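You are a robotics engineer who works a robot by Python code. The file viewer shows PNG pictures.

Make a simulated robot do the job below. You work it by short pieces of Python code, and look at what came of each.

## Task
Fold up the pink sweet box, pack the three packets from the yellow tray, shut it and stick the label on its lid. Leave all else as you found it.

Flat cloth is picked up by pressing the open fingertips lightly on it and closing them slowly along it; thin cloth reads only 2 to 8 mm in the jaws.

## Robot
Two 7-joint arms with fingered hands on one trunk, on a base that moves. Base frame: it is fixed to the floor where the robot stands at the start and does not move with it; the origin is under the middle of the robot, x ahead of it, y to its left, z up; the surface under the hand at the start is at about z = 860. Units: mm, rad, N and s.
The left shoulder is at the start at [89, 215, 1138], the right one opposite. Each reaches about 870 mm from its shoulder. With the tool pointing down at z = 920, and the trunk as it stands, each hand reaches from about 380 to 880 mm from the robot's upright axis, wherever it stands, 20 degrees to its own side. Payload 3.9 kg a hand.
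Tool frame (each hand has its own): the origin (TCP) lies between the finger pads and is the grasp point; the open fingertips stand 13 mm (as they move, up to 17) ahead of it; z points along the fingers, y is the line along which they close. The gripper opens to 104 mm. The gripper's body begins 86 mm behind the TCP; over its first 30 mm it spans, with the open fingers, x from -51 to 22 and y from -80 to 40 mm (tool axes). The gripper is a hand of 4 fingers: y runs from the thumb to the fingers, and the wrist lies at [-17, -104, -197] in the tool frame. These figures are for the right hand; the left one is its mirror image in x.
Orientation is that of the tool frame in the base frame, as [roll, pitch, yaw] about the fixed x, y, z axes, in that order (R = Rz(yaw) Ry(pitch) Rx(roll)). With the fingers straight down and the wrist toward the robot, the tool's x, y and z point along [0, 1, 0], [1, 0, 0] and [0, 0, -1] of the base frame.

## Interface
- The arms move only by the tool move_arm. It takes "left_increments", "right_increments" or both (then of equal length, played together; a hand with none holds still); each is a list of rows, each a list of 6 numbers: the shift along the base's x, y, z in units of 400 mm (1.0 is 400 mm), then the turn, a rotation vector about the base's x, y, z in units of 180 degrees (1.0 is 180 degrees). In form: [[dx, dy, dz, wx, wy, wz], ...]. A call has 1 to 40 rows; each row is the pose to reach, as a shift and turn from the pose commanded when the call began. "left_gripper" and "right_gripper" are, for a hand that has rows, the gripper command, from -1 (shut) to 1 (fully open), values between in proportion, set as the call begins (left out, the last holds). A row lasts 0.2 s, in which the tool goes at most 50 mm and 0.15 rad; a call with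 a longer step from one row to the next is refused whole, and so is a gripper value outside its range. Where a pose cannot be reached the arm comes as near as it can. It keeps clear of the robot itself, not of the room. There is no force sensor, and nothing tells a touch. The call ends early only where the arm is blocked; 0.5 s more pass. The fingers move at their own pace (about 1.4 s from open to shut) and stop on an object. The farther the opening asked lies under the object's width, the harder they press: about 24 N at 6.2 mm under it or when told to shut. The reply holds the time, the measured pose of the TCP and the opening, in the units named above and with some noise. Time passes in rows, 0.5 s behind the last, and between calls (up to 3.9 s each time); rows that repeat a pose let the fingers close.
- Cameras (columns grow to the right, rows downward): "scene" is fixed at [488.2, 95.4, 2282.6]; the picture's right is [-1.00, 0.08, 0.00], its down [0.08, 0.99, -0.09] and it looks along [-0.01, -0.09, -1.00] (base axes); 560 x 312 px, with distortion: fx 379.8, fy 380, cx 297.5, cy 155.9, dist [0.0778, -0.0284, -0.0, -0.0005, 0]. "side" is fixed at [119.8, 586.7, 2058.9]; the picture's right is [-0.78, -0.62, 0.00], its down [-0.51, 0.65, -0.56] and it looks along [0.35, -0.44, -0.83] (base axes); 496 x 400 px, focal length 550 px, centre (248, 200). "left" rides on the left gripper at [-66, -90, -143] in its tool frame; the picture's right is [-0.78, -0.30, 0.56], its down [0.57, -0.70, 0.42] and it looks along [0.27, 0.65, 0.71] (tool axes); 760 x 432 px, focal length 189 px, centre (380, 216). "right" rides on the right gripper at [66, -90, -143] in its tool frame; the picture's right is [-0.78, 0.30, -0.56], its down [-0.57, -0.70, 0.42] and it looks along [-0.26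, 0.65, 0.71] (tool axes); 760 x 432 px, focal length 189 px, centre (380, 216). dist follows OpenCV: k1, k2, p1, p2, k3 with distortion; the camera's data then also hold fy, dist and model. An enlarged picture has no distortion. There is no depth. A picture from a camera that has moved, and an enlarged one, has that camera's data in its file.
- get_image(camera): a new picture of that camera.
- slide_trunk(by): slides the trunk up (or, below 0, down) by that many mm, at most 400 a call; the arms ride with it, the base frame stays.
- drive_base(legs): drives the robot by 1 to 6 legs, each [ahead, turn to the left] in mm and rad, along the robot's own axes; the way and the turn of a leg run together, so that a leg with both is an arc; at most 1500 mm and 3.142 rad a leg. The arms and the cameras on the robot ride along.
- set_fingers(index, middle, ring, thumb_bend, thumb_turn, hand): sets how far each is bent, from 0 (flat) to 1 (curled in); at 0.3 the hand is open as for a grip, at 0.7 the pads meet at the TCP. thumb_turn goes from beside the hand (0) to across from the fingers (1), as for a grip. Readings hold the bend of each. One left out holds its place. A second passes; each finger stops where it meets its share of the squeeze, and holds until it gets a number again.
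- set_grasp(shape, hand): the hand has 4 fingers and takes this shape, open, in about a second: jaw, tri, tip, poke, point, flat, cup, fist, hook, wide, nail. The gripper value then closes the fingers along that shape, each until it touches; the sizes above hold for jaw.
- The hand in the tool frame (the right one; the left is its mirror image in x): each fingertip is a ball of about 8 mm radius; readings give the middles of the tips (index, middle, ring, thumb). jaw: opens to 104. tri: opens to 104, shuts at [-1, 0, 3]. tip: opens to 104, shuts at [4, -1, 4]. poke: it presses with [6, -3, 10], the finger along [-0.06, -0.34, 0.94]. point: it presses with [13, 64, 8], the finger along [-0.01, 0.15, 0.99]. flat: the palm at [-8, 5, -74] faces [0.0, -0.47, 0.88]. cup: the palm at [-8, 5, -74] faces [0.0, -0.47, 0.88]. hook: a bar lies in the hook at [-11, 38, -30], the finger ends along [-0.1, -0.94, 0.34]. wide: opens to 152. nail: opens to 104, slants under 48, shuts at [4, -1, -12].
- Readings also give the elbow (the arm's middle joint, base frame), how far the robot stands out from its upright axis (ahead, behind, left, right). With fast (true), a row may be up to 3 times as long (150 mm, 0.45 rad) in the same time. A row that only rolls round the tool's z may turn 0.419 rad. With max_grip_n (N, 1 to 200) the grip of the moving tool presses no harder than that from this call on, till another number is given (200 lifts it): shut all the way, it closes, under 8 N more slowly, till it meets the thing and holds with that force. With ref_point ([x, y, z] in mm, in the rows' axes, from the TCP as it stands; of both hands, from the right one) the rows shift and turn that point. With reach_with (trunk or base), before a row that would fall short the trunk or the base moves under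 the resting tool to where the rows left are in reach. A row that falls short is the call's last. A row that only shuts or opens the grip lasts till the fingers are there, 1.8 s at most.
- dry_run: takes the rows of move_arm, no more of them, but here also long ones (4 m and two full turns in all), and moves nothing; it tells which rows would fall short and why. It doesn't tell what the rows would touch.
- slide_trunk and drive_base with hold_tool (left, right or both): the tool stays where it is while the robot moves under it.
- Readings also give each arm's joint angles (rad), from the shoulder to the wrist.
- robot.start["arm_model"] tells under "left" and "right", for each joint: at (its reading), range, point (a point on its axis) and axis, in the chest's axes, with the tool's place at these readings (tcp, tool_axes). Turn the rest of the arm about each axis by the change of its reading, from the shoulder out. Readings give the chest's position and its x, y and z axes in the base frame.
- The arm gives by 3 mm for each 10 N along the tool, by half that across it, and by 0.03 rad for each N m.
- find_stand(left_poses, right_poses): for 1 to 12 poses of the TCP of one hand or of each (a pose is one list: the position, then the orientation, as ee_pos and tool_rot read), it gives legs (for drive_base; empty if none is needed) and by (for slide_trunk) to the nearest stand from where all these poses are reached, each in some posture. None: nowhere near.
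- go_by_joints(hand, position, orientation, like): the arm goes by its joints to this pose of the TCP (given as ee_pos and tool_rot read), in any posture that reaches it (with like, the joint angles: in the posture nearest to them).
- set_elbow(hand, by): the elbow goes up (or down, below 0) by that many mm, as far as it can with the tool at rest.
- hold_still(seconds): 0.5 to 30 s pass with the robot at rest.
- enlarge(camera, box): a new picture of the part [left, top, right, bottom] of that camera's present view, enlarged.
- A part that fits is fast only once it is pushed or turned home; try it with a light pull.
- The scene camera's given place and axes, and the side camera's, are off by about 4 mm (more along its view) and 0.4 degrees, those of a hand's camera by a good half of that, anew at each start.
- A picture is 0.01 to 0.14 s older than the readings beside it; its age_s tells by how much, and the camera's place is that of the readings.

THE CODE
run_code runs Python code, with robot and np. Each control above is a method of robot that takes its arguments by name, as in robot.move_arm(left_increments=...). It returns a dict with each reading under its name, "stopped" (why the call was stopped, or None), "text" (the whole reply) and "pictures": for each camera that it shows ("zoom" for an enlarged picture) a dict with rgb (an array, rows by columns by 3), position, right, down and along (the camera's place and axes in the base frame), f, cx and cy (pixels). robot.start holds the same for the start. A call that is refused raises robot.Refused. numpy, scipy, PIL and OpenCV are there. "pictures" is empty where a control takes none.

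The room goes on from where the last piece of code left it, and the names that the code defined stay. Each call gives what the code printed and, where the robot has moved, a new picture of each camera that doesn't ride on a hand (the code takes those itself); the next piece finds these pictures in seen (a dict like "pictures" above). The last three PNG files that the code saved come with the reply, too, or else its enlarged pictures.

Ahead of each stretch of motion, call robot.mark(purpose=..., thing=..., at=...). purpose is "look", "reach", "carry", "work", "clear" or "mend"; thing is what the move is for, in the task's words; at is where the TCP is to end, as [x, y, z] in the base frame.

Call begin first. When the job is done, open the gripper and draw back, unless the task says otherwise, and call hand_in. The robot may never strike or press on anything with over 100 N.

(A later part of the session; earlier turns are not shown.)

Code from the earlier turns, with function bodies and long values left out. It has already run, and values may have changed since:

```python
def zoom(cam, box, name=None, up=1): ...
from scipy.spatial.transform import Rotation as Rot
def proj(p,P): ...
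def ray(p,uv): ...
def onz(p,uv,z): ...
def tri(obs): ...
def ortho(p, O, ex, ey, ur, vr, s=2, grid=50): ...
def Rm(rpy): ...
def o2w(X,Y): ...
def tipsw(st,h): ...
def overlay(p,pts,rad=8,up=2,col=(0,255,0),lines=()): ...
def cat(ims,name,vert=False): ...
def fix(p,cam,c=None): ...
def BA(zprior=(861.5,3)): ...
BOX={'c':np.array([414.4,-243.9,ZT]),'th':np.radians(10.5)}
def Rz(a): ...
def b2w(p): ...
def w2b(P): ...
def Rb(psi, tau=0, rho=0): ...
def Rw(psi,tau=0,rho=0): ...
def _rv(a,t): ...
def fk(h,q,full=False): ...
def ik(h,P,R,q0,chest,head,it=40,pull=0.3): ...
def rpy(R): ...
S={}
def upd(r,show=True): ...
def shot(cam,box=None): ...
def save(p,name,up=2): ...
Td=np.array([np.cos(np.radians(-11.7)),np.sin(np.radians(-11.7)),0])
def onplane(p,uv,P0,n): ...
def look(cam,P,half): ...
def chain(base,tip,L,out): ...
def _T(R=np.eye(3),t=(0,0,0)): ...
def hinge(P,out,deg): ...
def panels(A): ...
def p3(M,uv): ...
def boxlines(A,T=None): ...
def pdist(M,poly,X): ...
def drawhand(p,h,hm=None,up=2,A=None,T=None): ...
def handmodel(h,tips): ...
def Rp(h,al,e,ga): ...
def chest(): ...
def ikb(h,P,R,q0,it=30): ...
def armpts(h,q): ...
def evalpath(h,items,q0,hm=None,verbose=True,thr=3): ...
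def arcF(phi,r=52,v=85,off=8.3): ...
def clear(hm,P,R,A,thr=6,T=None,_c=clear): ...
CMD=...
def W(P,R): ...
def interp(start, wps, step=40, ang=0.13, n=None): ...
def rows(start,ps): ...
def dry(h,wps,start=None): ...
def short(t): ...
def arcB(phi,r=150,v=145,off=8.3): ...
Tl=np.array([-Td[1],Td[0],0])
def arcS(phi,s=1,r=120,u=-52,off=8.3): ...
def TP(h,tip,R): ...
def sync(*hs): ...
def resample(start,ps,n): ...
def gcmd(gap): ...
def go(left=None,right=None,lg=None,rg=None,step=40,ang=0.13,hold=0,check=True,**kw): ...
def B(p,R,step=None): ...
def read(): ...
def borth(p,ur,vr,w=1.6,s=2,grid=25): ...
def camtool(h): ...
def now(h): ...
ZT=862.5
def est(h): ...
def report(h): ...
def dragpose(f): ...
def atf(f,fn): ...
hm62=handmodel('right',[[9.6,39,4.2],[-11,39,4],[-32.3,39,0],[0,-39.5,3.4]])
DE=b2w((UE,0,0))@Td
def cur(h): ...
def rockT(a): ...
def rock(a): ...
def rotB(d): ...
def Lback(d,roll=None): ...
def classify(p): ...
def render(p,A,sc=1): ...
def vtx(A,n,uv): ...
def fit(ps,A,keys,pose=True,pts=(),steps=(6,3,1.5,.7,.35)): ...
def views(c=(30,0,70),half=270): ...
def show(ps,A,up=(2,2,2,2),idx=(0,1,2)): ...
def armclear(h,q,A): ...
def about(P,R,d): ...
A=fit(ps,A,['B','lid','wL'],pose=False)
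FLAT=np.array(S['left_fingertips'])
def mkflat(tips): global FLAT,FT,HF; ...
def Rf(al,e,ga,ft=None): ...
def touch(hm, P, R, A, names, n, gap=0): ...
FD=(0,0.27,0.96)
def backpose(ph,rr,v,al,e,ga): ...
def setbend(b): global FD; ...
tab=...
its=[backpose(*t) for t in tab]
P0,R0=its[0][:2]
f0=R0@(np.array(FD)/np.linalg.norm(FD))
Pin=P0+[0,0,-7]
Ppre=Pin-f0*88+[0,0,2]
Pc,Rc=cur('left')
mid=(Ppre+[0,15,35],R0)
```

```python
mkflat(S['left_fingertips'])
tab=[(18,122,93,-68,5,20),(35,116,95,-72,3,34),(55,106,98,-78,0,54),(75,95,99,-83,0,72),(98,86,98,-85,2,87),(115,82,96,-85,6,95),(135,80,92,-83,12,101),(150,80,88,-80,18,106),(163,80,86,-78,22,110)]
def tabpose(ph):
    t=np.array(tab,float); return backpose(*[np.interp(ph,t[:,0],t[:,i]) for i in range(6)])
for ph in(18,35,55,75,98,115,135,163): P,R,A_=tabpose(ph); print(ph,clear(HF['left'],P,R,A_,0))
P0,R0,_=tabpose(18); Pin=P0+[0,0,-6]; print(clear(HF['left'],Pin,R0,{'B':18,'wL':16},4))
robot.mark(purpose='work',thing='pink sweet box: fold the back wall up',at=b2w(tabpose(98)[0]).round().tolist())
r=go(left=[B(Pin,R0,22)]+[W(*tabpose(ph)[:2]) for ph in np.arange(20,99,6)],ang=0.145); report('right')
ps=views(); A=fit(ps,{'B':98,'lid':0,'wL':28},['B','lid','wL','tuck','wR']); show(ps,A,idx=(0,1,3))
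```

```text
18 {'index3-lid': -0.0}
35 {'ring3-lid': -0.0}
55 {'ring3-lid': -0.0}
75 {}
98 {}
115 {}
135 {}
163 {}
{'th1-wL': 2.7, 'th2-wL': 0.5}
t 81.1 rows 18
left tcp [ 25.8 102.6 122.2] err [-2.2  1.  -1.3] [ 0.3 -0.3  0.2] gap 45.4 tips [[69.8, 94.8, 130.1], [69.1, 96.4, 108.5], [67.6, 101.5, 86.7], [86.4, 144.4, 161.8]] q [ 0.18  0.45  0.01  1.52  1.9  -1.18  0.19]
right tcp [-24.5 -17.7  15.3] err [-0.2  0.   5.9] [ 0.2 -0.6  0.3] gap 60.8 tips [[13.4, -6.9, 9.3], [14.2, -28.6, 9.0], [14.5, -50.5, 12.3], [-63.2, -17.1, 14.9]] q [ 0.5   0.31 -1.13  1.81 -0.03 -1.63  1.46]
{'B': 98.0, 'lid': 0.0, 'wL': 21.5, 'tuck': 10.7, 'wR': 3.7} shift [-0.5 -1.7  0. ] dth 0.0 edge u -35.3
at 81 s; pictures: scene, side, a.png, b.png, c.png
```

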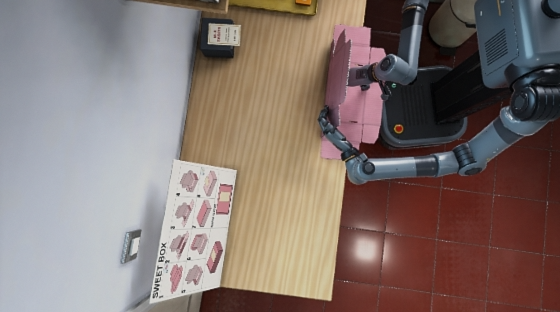

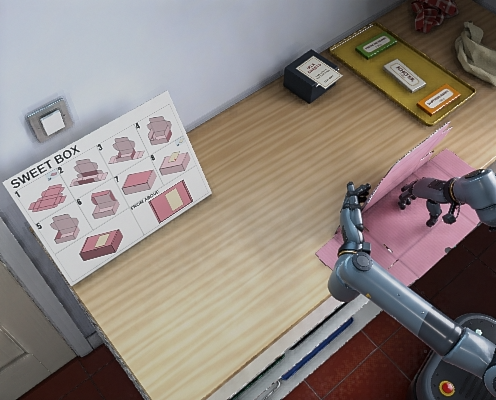

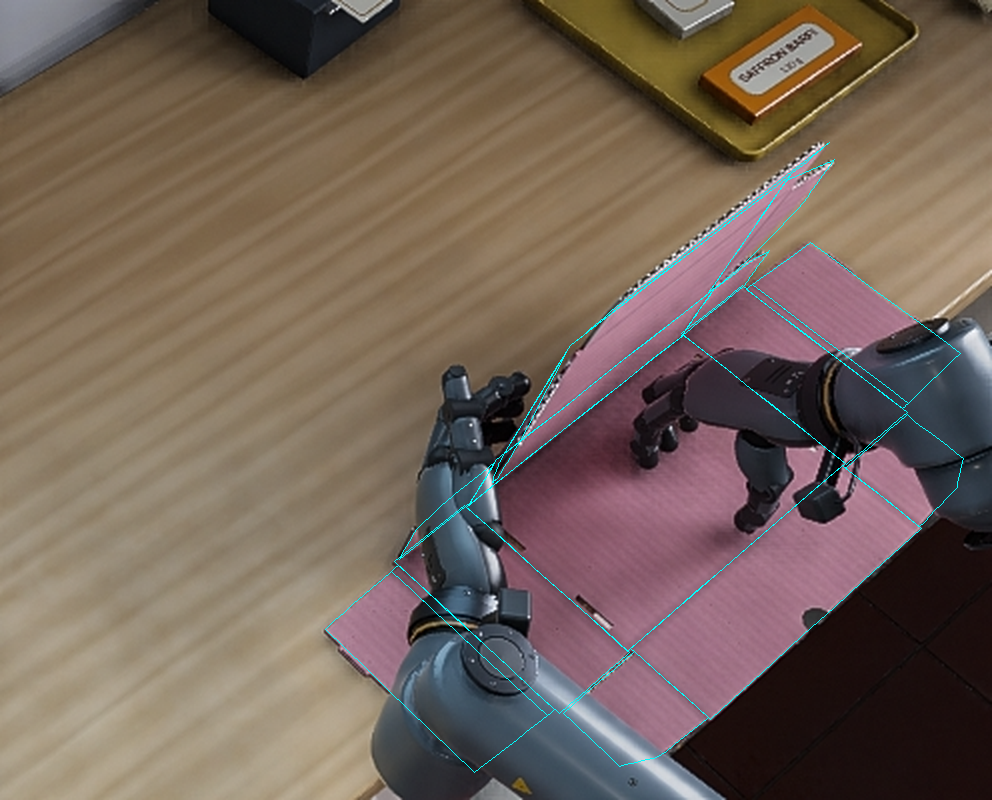

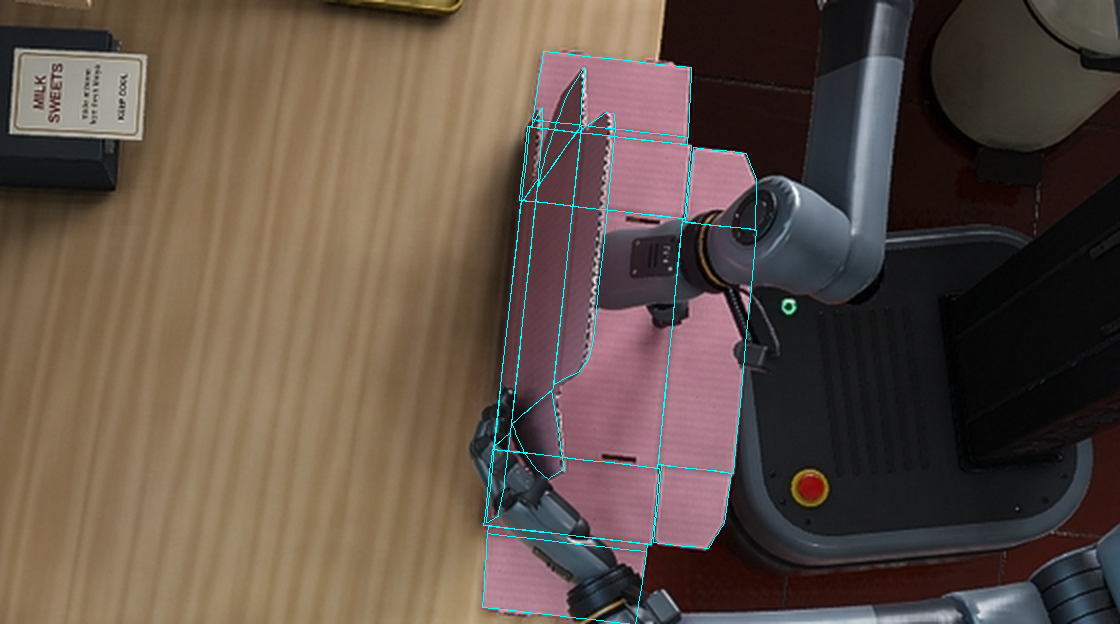

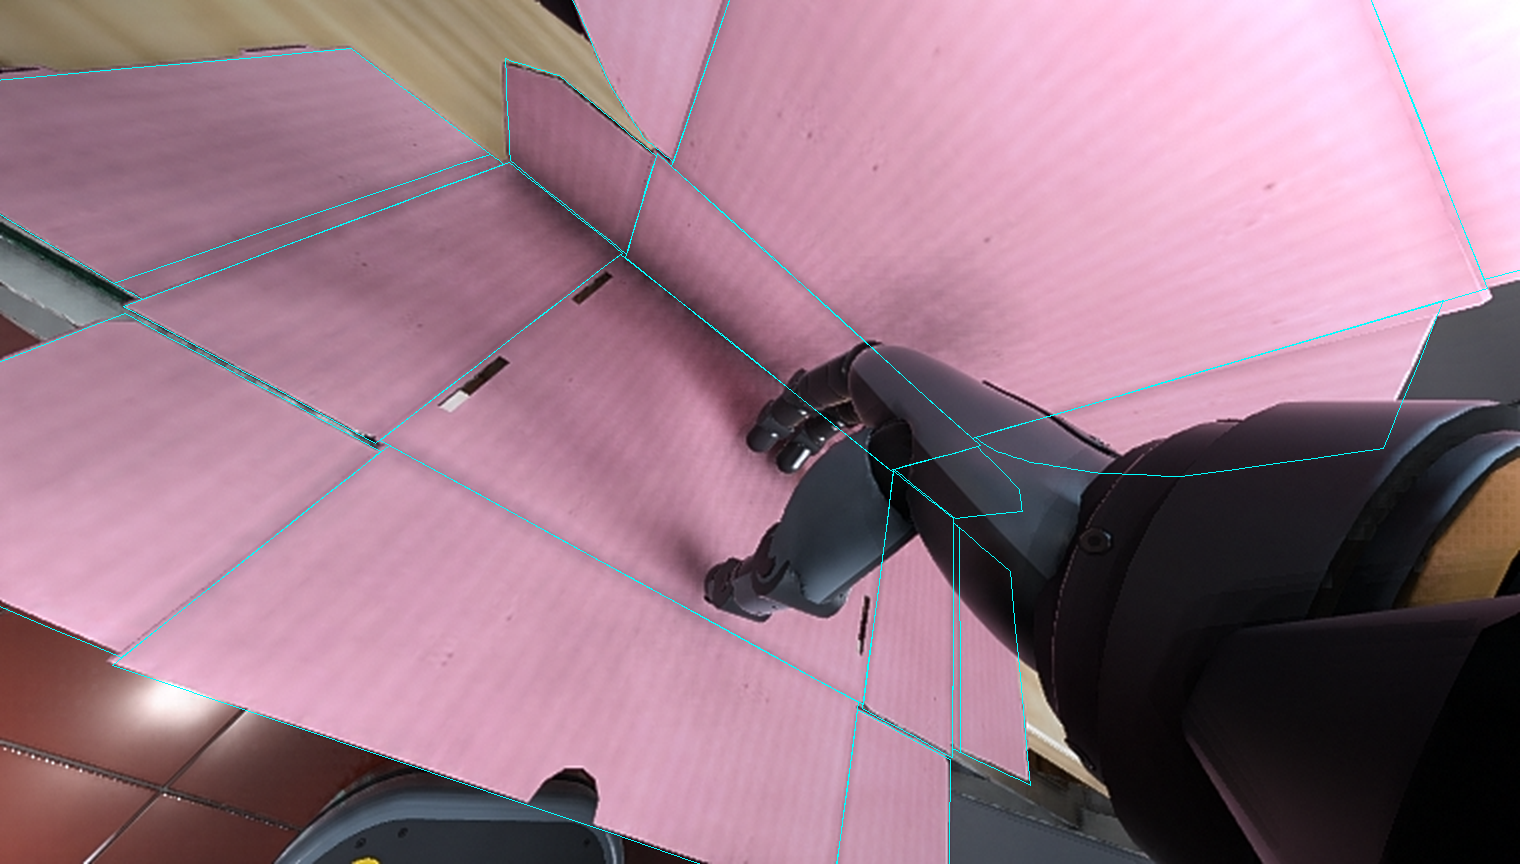

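```python
pr_,Rr_=cur('right'); print(pr_)
pS_=np.array([-33,-198,pr_[2]])
for ph in(110,130,150,165): print(clear(hm62,pS_+[0,0,5],Rr_,{'B':ph,'lid':5},8).keys()-{a+'-'+b for a in('index3','middle3','ring3','th3') for b in('SR','stR','IR','table','eFR')})
robot.mark(purpose='work',thing='pink sweet box: hold it by the side panel',at=b2w(pS_).round().tolist())
r=go(right=[B(pr_+[-1,-10,1.5],Rr_),B(pS_+[0,10,1.5],Rr_,30),B(pS_,Rr_)])
robot.mark(purpose='work',thing='pink sweet box: crease the back wall',at=b2w(tabpose(163)[0]).round().tolist())
r=go(left=[W(*tabpose(ph)[:2]) for ph in np.arange(104,135,6)],ang=0.145); report('right')
ps=views(c=(0,0,70)); A=fit(ps,{'B':134,'lid':3,'wL':22},['B','lid','wL','tuck','wR']); show(ps,A,idx=(0,1,3))
```

```text
[-23.81 -15.96   9.41]
set()
set()
{'index2-eBR'}
{'index3-eBR', 'index2-eBR'}
t 83.3 rows 8
right tcp [ -30.8 -195.2   15.3] err [2.2 2.8 5.9] [ 0.3 -0.7  0.4] gap 60.3 tips [[7.0, -184.3, 9.5], [6.9, -206.3, 9.7], [8.2, -228.0, 12.4], [-69.5, -194.8, 14.8]] q [ 0.16  0.84 -0.94  2.24 -0.   -1.44  1.37]
t 85.6 rows 6
left tcp [-24.6  90.7  89.4] err [ 0.3  1.2 -1.4] [ 0.  -0.2  0. ] gap 45.8 tips [[15.7, 81.3, 104.9], [20.8, 86.3, 84.3], [24.2, 94.8, 63.5], [25.2, 123.3, 148.0]] q [ 0.    0.44  0.01  1.7   1.86 -1.15 -0.08]
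right tcp [ -32.2 -196.2   15.4] err [0.8 1.8 6. ] [ 0.2 -0.8  0.3] gap 61.1 tips [[5.9, -186.7, 9.6], [6.8, -206.5, 10.3], [6.8, -229.0, 12.6], [-70.9, -195.7, 14.8]] q [ 0.16  0.84 -0.94  2.24 -0.   -1.44  1.38]
{'B': 122.0, 'lid': 3.0, 'wL': 51.2, 'tuck': -14.5, 'wR': -195.3} shift [ -35.6 -113.9    0. ] dth 27.0 edge u -0.5
at 86 s; pictures: scene, side, a.png, b.png, c.png
```

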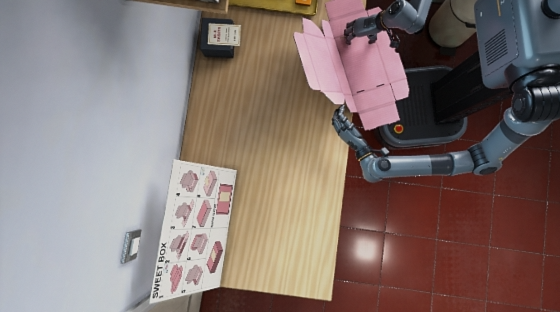

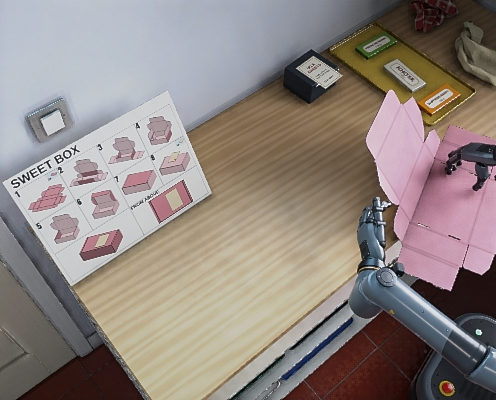

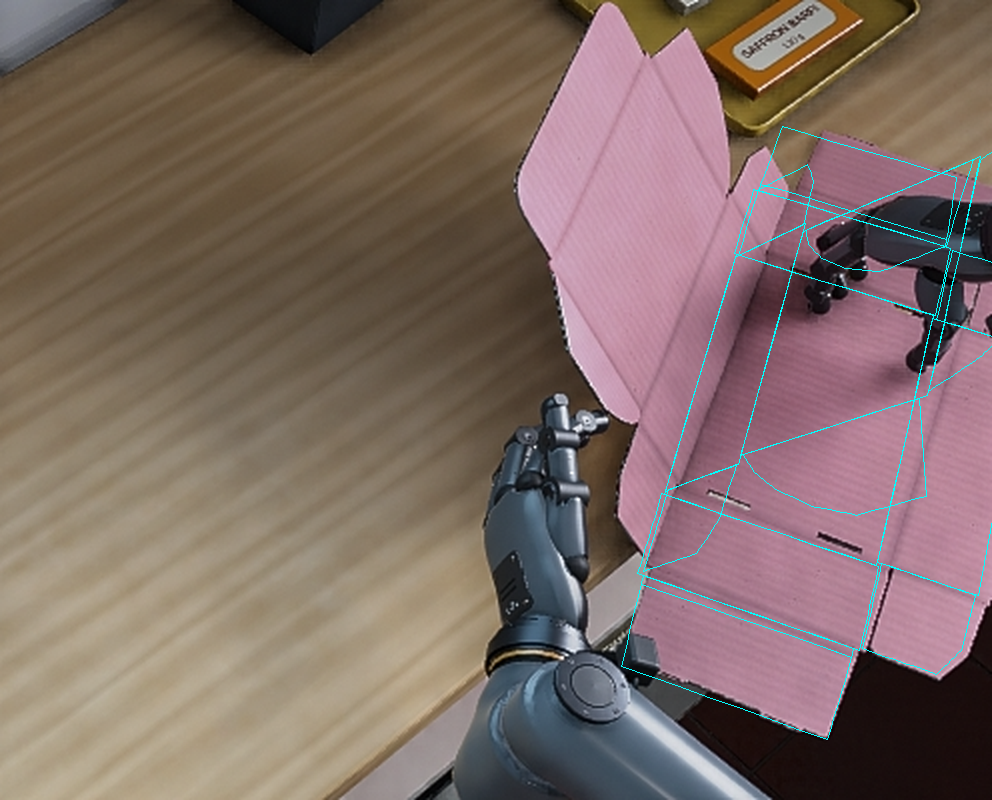

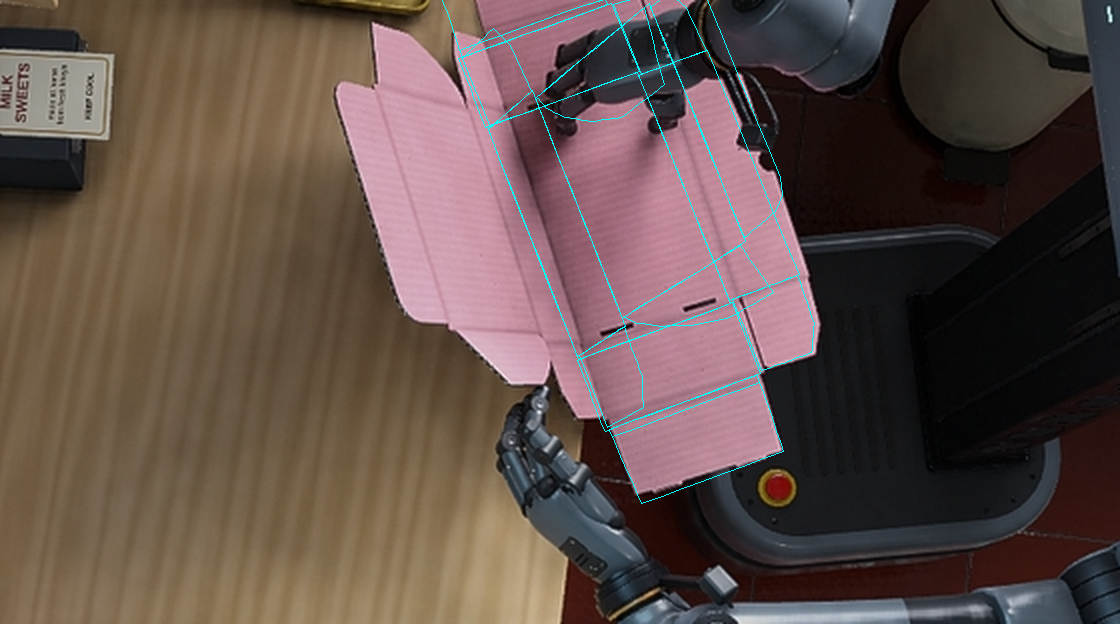

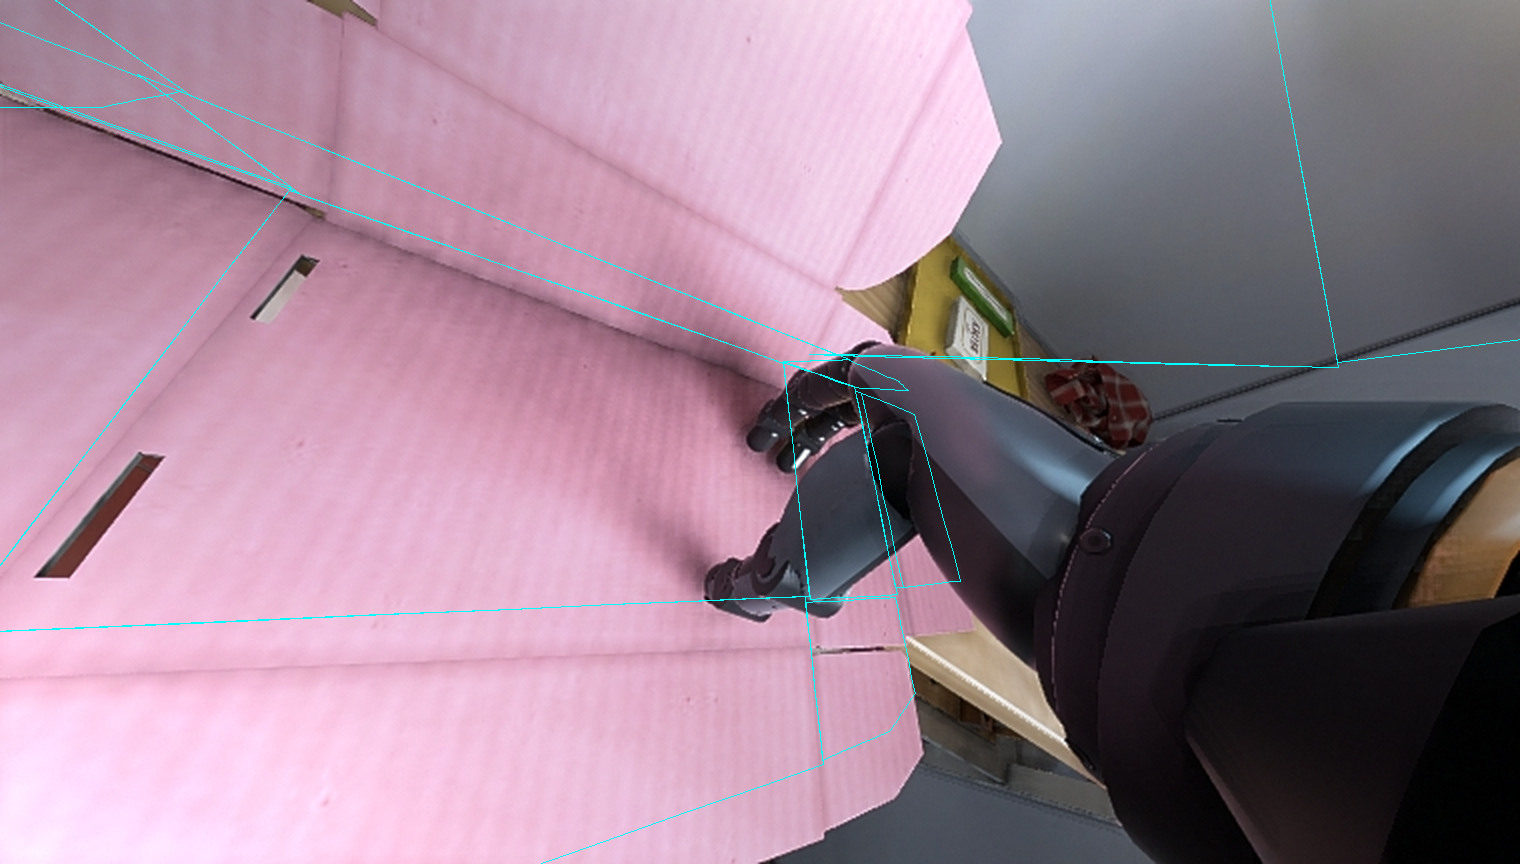

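```python
ps=views(c=(20,0,50),half=330); BOX['c']=b2w((-10,0,0))
A=fit(ps,{'B':55,'lid':0,'wL':22},['B','lid','wL','tuck','wR','SL','SR']); show(ps,A,idx=(0,1,3)); print(BOX, np.degrees(BOX['th'])); report('right'); report('left')
def com(A):
    m=0;c=0
    for n,(M,poly) in panels(A).items():
        x,y=poly.T; cr=x*np.roll(y,-1)-np.roll(x,-1)*y; a=cr.sum()/2; g=np.array([((x+np.roll(x,-1))*cr).sum(),((y+np.roll(y,-1))*cr).sum()])/(6*a)
        m+=abs(a); c=c+abs(a)*p3(M,g)[0]
    return c/m,m
g,m=com(A); print(g,m,'com inside edge by',b2w(g)@Td-DE)
```

```text
{'B': 54.6, 'lid': -1.2, 'wL': 17.2, 'tuck': -7.8, 'wR': -6.1, 'SL': 0.7, 'SR': 1.5} shift [-4.5 -3.2  0. ] dth -3.75 edge u 10.9
{'c': array([ 199.47, -373.78,  862.5 ]), 'th': np.float64(0.20856684561332248)} 11.950000000000006
right tcp [-15.1 -72.8  15.4] err [1.5 1.3 6. ] [-0.2 -0.8  0.3] gap 61.1 tips [[23.6, -79.1, 9.6], [16.7, -97.7, 10.3], [7.8, -118.4, 12.6], [-50.5, -57.1, 14.8]] q [ 0.16  0.84 -0.94  2.24 -0.   -1.44  1.38]
left tcp [105.1 187.9  89.3] err [ 0.6  1.1 -1.5] [-0.1 -0.2  0. ] gap 45.8 tips [[138.3, 163.3, 104.8], [145.0, 165.9, 84.2], [151.5, 172.4, 63.3], [163.7, 198.2, 147.9]] q [ 0.    0.44  0.01  1.7   1.86 -1.15 -0.08]
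[51.17 -0.03 46.1 ] 176661.0 com inside edge by 36.00110253668316
at 86 s; pictures: a.png, b.png, c.png
```

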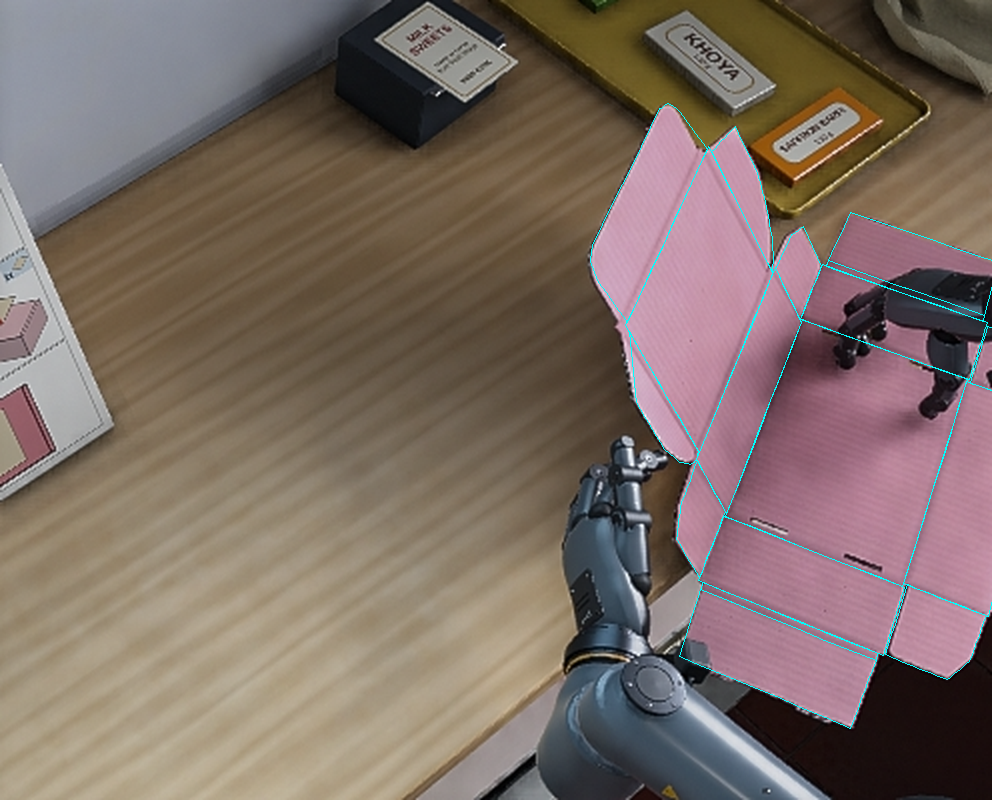

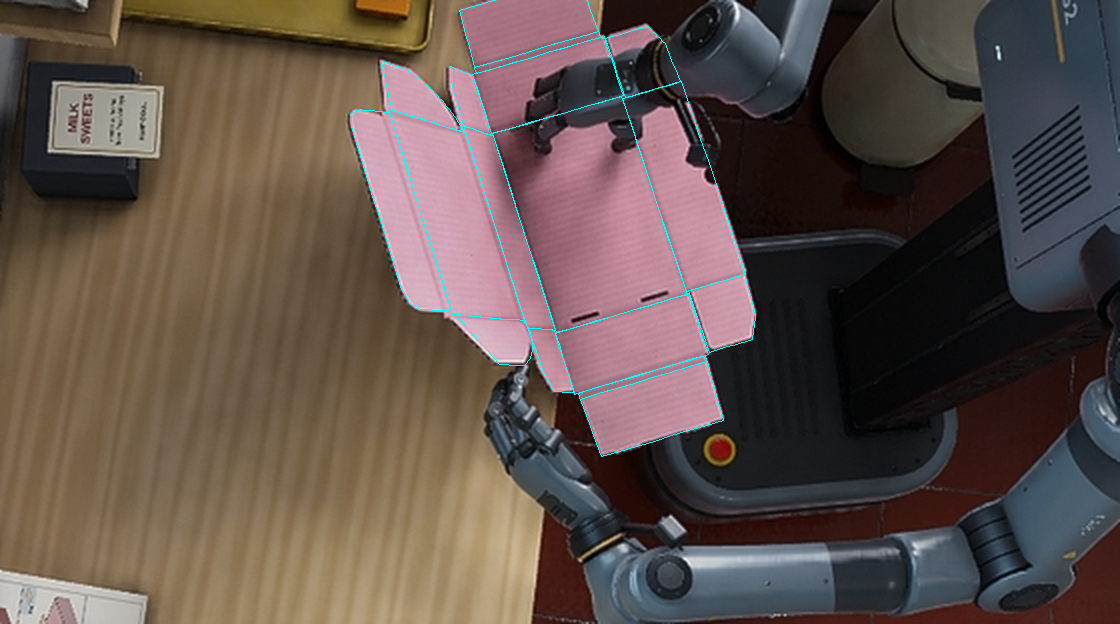

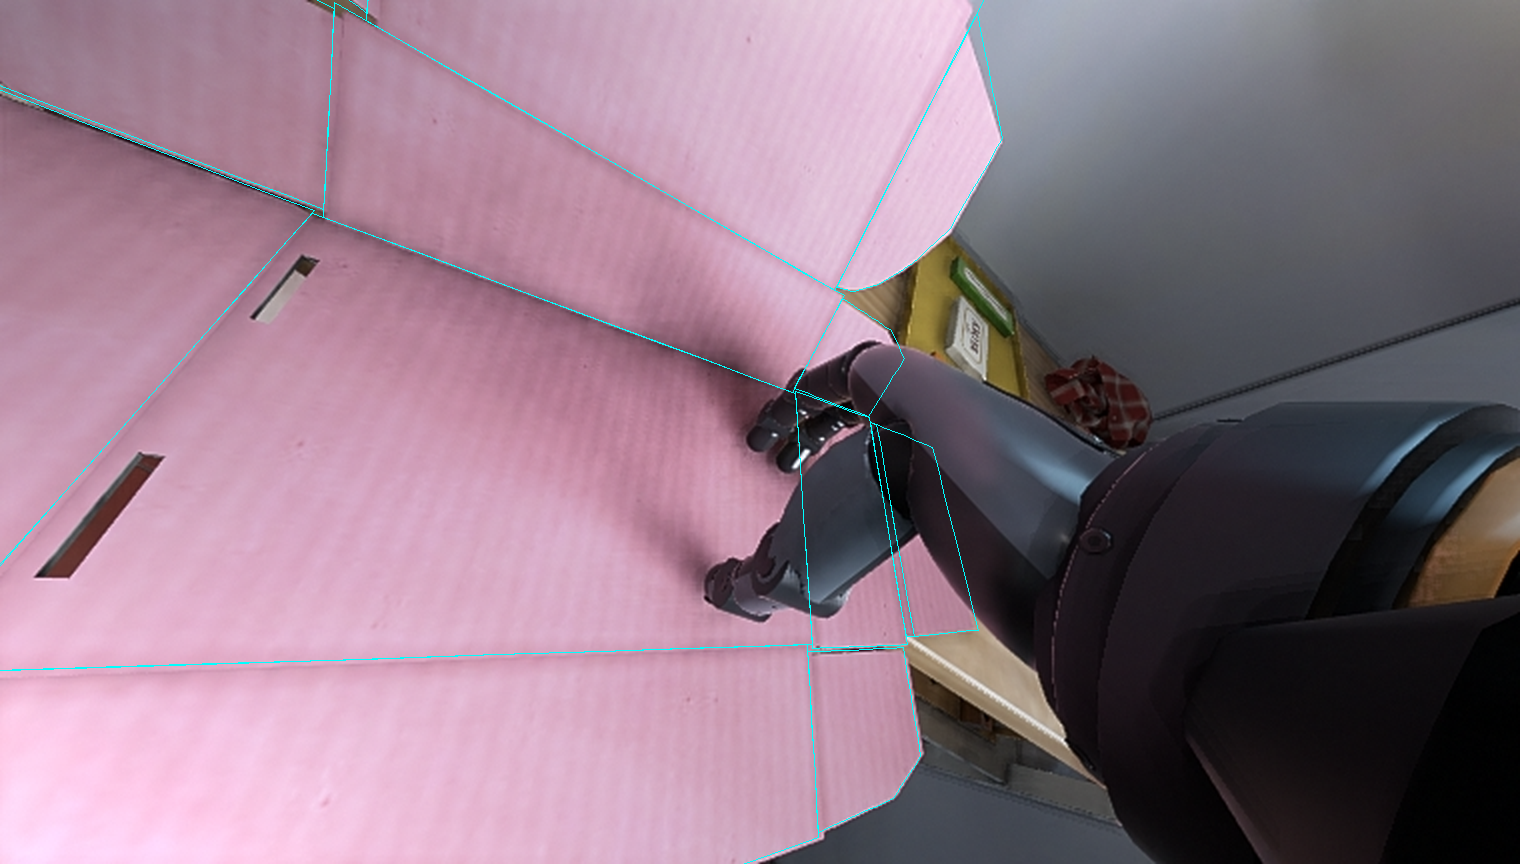

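```python
def pathcheck(h,wps,A,hm,thr=3,skip=(),start=None,arm=True):
    ps_=interp(start or CMD[h],wps,15,0.1); bad={}; q=np.array(S[h+'_joint angles'])
    for i,(P,R) in enumerate(ps_):
        A_=A(i/(len(ps_)-1)) if callable(A) else A
        c=clear(hm,w2b(P),Rz(-BOX['th'])@R,A_,thr)
        for k,v in c.items():
            if not any(s in k for s in skip) and v<bad.get(k,(99,))[0]: bad[k]=(v,round(i/max(1,len(ps_)-1),2))
    print(h,'clear:',bad,'|',short(dry(h,wps,start)))
cA,thA=BOX['c'].copy(),BOX['th']; pv=b2w((16.7,-97.7,0)); dth=np.radians(-11.7)-thA
def atr(f,fn):
    c,t=BOX['c'].copy(),BOX['th']; BOX['c']=pv+Rz(dth*f)@(cA-pv)+Td*12*f; BOX['th']=thA+dth*f; w=fn(); BOX['c'],BOX['th']=c,t; return w
print(atr(1,lambda:(BOX['c'],BOX['c']@Td-DE,BOX['c']@Tl)))
RLp=Rb(-28,18); pLp=np.array([74,100,15.])-RLp@FLAT[2]; print(FLAT@RLp.T+pLp)
pl_,Rl_=cur('left')
wl0=[B(pl_+[-5,28,5],Rl_),B((20,170,100),Rot.from_rotvec(Rot.from_matrix(RLp@Rl_.T).as_rotvec()*0.55).as_matrix()@Rl_),B(pLp+[-22,8,22],RLp),B(pLp+[-8,0,0],RLp,15)]
pathcheck('left',wl0,A,HF['left'])
print(short(dry('left',wl0+[atr(f,lambda:B(pLp,RLp)) for f in(0,.5,1)])))
pr_,Rr_=cur('right'); print(short(dry('right',[atr(f,lambda:B(pr_+[0,0,2.5],Rr_)) for f in(0,.5,1)])))
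```

```text
(array([ 251.24, -369.28,  862.5 ]), np.float64(38.90480615084948), np.float64(-310.65516285143707))
[[ 54.03  60.67  12.12]
 [ 64.34  79.77  13.  ]
 [ 74.   100.    15.  ]
 [ 35.39  35.81  64.71]]
left clear: {'index3-base': (2.7, 1.0)} | every row is in reach
every row is in reach
every row is in reach
at 86 s; pictures: scene, side
```

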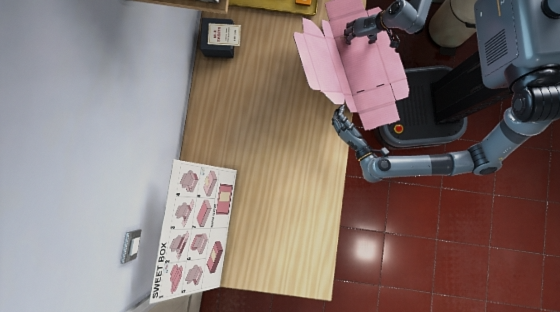

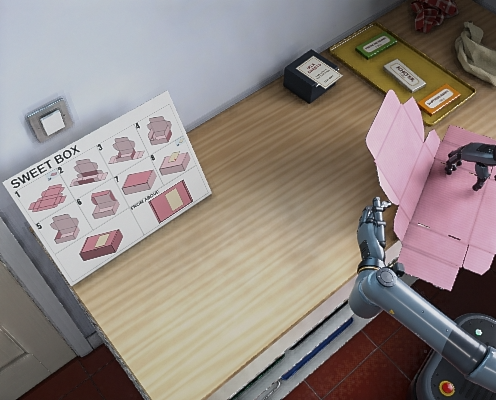

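```python
pLp=pLp+[1.5,0,2]
robot.mark(purpose='mend',thing='pink sweet box: turn it square to the table again',at=atr(1,lambda:B(pLp,RLp))[0].round().tolist())
wl0[-1]=B(pLp+[-8,0,0],RLp,15)
r=go(left=wl0)
pr2=pr_+[0,0,3]
fs=(0,.08,.2,.34,.48)
r=go(left=[atr(f,lambda:B(pLp,RLp)) for f in fs],right=[atr(f,lambda:B(pr2,Rr_)) for f in fs])
BOX['c'],BOX['th']=atr(.48,lambda:(BOX['c'].copy(),BOX['th']))
ps=views(c=(20,0,50),half=330); A=fit(ps,A,['B','wL']); show(ps,A,idx=(0,1,2)); print(np.degrees(BOX['th']))
```

```text
t 89.4 rows 14
left tcp [13.5 90.7  4.3] err [-0.8  0.5 -0.7] [-0.   0.1  0.1] gap 45.3 tips [[46.8, 61.3, 14.5], [57.0, 80.4, 14.3], [66.2, 101.0, 17.6], [28.2, 36.4, 66.1]] q [-0.35  0.2  -0.78  2.05 -0.54 -0.8   0.57]
t 90.9 rows 5
left tcp [64.4 85.2  4.6] err [ 0.   2.1 -0.3] [ 0.2 -0.1  0.1] gap 45.3 tips [[91.4, 49.7, 14.8], [105.1, 66.5, 14.7], [119.3, 83.5, 17.4], [68.1, 28.9, 66.3]] q [-0.11  0.36 -0.73  2.01 -0.14 -0.78  0.4 ]
right tcp [ -6.7 -70.7  15.8] err [-0.7 -0.4  3.3] [ 0.1 -0.3  0.1] gap 60.6 tips [[30.6, -83.9, 10.0], [19.4, -101.4, 10.2], [6.6, -119.9, 12.5], [-38.3, -48.2, 15.6]] q [ 0.19  0.73 -0.95  2.18 -0.03 -1.6   1.5 ]
{'B': 12.6, 'lid': -1.2, 'wL': 16.5, 'tuck': -7.8, 'wR': -6.1, 'SL': 0.7, 'SR': 1.5} shift [-20.2  -3.3   0. ] dth 8.91 edge u 6.8
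9.510500000000008
at 91 s; pictures: scene, side, a.png, b.png, c.png
```

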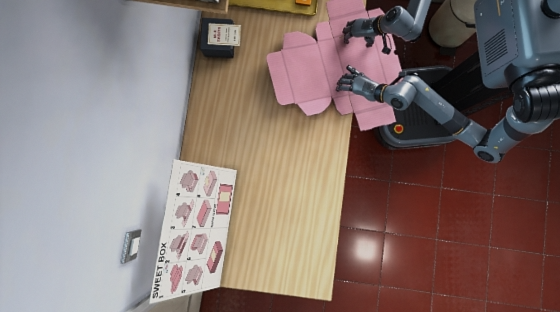

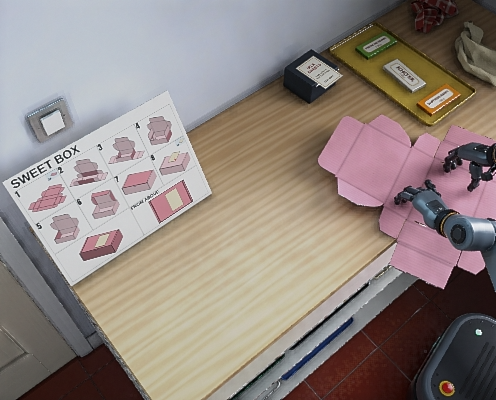

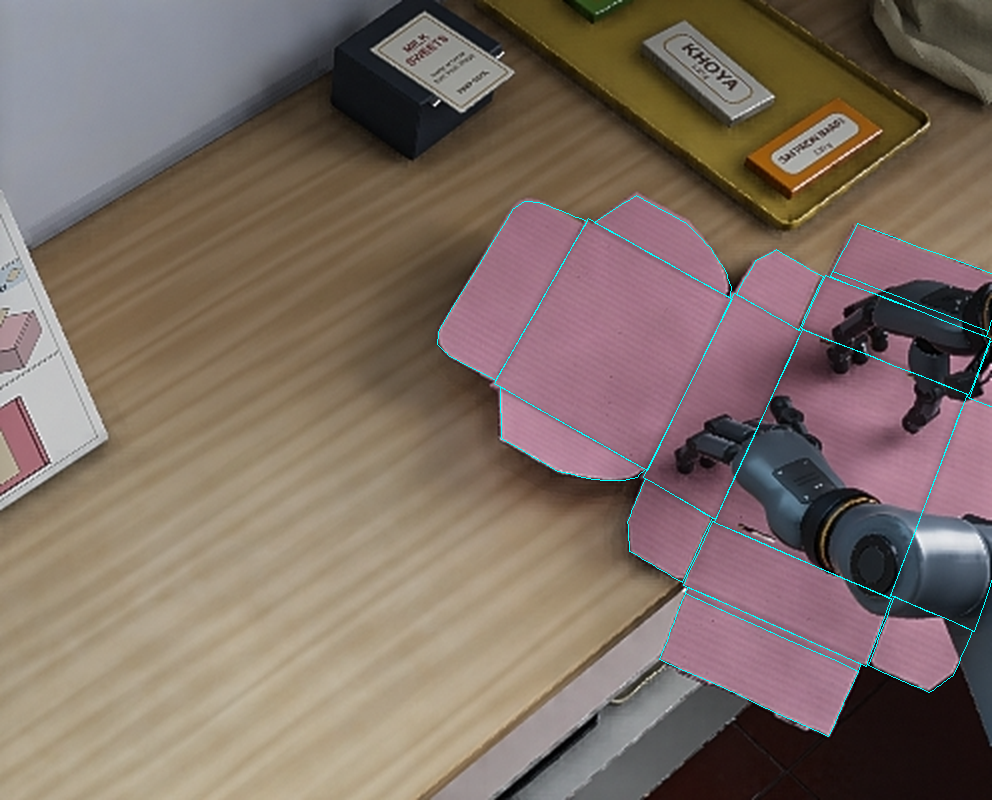

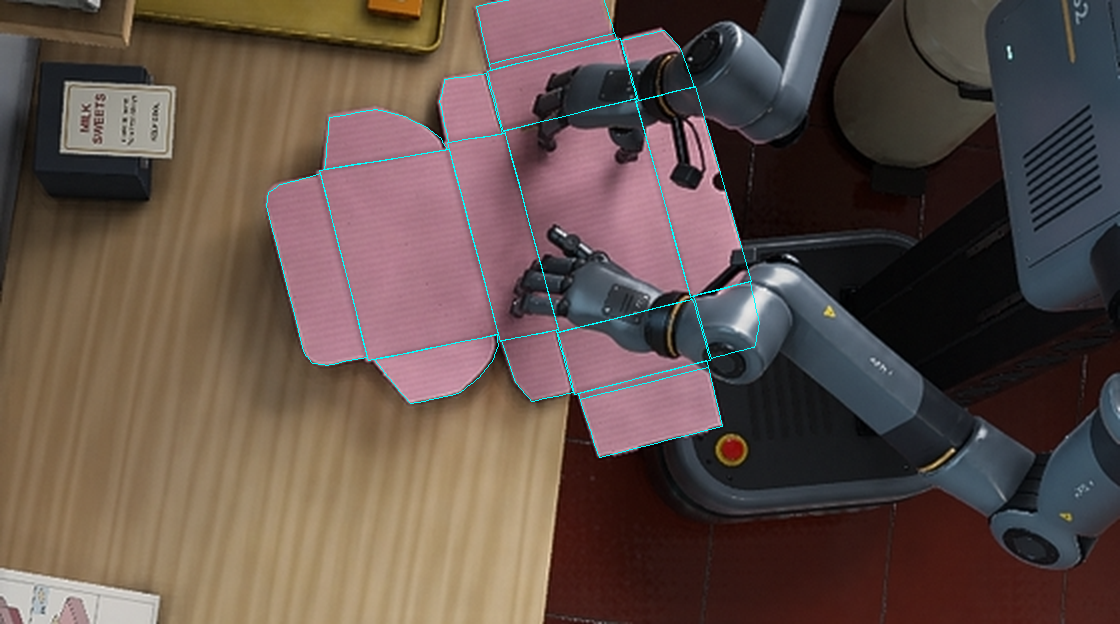

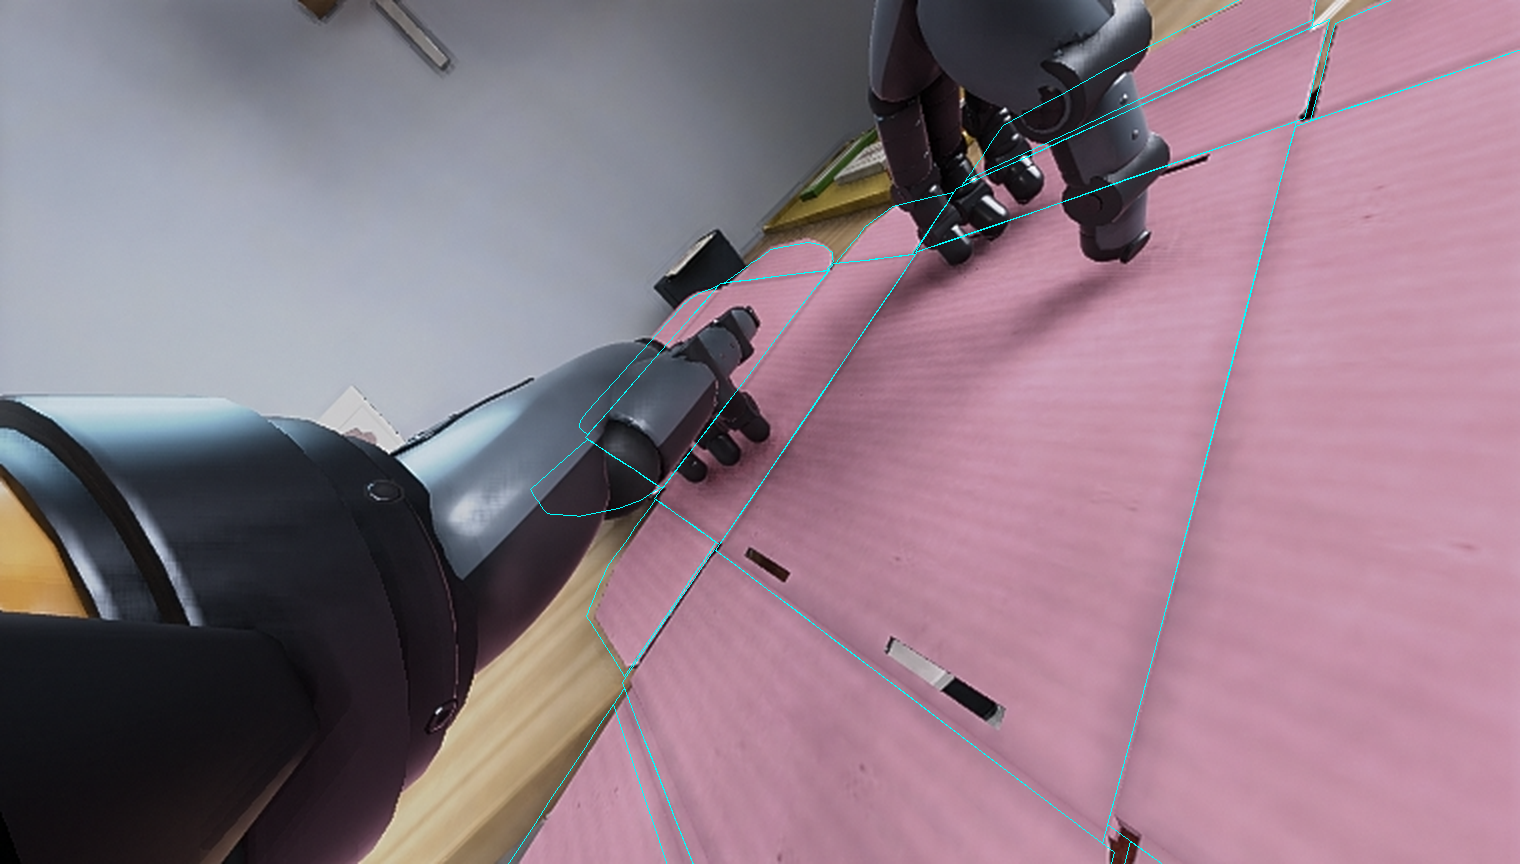

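```python
cA,thA=BOX['c'].copy(),BOX['th']; pv=tipsw(S,'right')[1].copy(); pv[2]=ZT; print(w2b(pv),pv@Td-DE); dth=np.radians(-11.7)-thA
def atr(f,fn):
    c,t=BOX['c'].copy(),BOX['th']; BOX['c']=pv+Rz(dth*f)@(cA-pv)+Td*6*f; BOX['th']=thA+dth*f; w=fn(); BOX['c'],BOX['th']=c,t; return w
print(atr(1,lambda:(BOX['c'],BOX['c']@Td-DE,BOX['c']@Tl)))
pl_,Rl_=cur('left'); pr_,Rr_=cur('right')
for ps_,ta in((-90,10),(-90,25),(-75,15)):
    RLp=Rb(ps_,ta); pLp=np.array([-78.5,220,-10.])-RLp@FLAT[2]; print((FLAT@RLp.T+pLp).round(),clear(HF['left'],pLp,RLp,A,3))
    wl0=[B(pl_+[-45,15,40],Rl_,30),B(pLp+[-5,-10,55],RLp),B(pLp+[-10,0,22],RLp,25),B(pLp+[-10,0,0],RLp,15)]
    pathcheck('left',wl0,A,HF['left'])
    print(short(dry('left',wl0+[atr(f,lambda:B(pLp,RLp)) for f in(0,.5,1)])))
```

```text
[  18.93 -100.26    0.  ] 47.07411688969728
(array([ 246.65, -367.99,  862.5 ]), np.float64(34.14716774823722), np.float64(-310.3246501202761))
[[-123.  220.  -13.]
 [-101.  219.  -12.]
 [ -78.  220.  -10.]
 [-153.  217.   40.]] {'ring2-IL': 0.4, 'ring3-IL': 0.2}
left clear: {} | every row is in reach
every row is in reach
[[-123.  219.  -13.]
 [-101.  219.  -12.]
 [ -78.  220.  -10.]
 [-153.  230.   39.]] {'ring2-IL': 0.5, 'ring3-IL': 0.3}
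left clear: {} | every row is in reach
every row is in reach
[[-121.  208.  -13.]
 [-100.  213.  -12.]
 [ -78.  220.  -10.]
 [-151.  202.   40.]] {'ring2-IL': 0.5, 'ring3-IL': 0.2}
left clear: {} | every row is in reach
every row is in reach
at 91 s; pictures: scene, side
```

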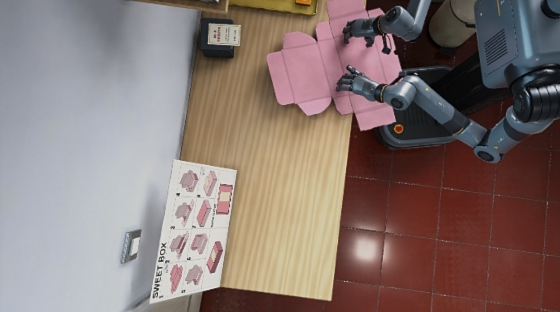

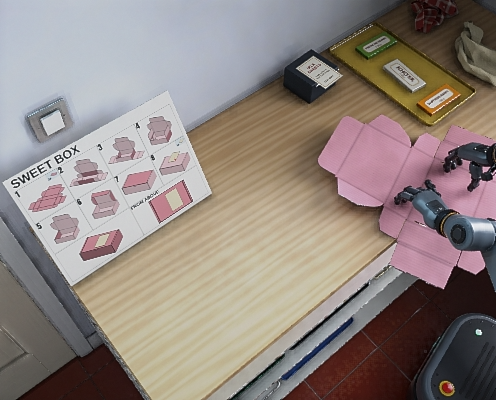

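```python
RLp=Rb(-85,15); pLp=np.array([-78.5,222,-11.])-RLp@FLAT[2]
wl0=[B(pl_+[-45,15,40],Rl_,30),B(pLp+[-5,-10,55],RLp),B(pLp+[-10,0,22],RLp,25),B(pLp+[-10,0,0],RLp,15)]
robot.mark(purpose='mend',thing='pink sweet box: turn it square to the table again',at=atr(1,lambda:B(pLp,RLp))[0].round().tolist())
r=go(left=wl0)
fs=(0,.06,.16,.28,.4,.5)
r=go(left=[atr(f,lambda:B(pLp,RLp)) for f in fs],right=[atr(f,lambda:B(pr_,Rr_)) for f in fs])
pLw=[atr(f,lambda:B(pLp,RLp)) for f in(.6,.72,.84,.94,1)]; pRw=[atr(f,lambda:B(pr_,Rr_)) for f in(.6,.72,.84,.94,1)]
BOX['c'],BOX['th']=atr(.5,lambda:(BOX['c'].copy(),BOX['th']))
ps=views(c=(20,0,50),half=330); A['B']=35; A=fit(ps,A,['B','wL']); show(ps,A,idx=(0,1,2)); print(np.degrees(BOX['th']))
```

```text
t 94.5 rows 14
left tcp [-124.3  264.6  -20.9] err [ 1.5  2.8 -0. ] [-0.3 -0.2 -0.2] gap 45.3 tips [[-131.1, 220.2, -12.7], [-109.5, 221.9, -12.8], [-88.0, 224.6, -8.8], [-162.1, 220.0, 38.9]] q [ 0.54  1.64 -1.74  2.33  0.45  0.19  0.07]
t 96.3 rows 6
left tcp [-44.3 280.5 -21.7] err [-0.2  1.2 -0.9] [-0.1 -0.3 -0. ] gap 45.3 tips [[-59.0, 238.1, -13.8], [-37.4, 235.9, -13.8], [-14.8, 232.8, -9.0], [-89.6, 243.3, 37.8]] q [ 1.08  1.48 -2.14  1.97  0.11  0.5   0.52]
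right tcp [  1.6 -67.6  15.3] err [ 0.2 -0.2  2.8] [-0.3 -0.1  0.2] gap 61.0 tips [[37.3, -87.0, 9.2], [21.8, -101.9, 10.3], [7.8, -118.2, 12.3], [-26.5, -40.8, 15.0]] q [ 0.22  0.62 -0.94  2.1  -0.06 -1.74  1.62]
{'B': 23.0, 'lid': -1.2, 'wL': 17.3, 'tuck': -7.8, 'wR': -6.1, 'SL': 0.7, 'SR': 1.5} shift [1.3 0.9 0. ] dth 0.0 edge u -14.1
-1.0947499999999961
at 96 s; pictures: scene, side, a.png, b.png, c.png
```

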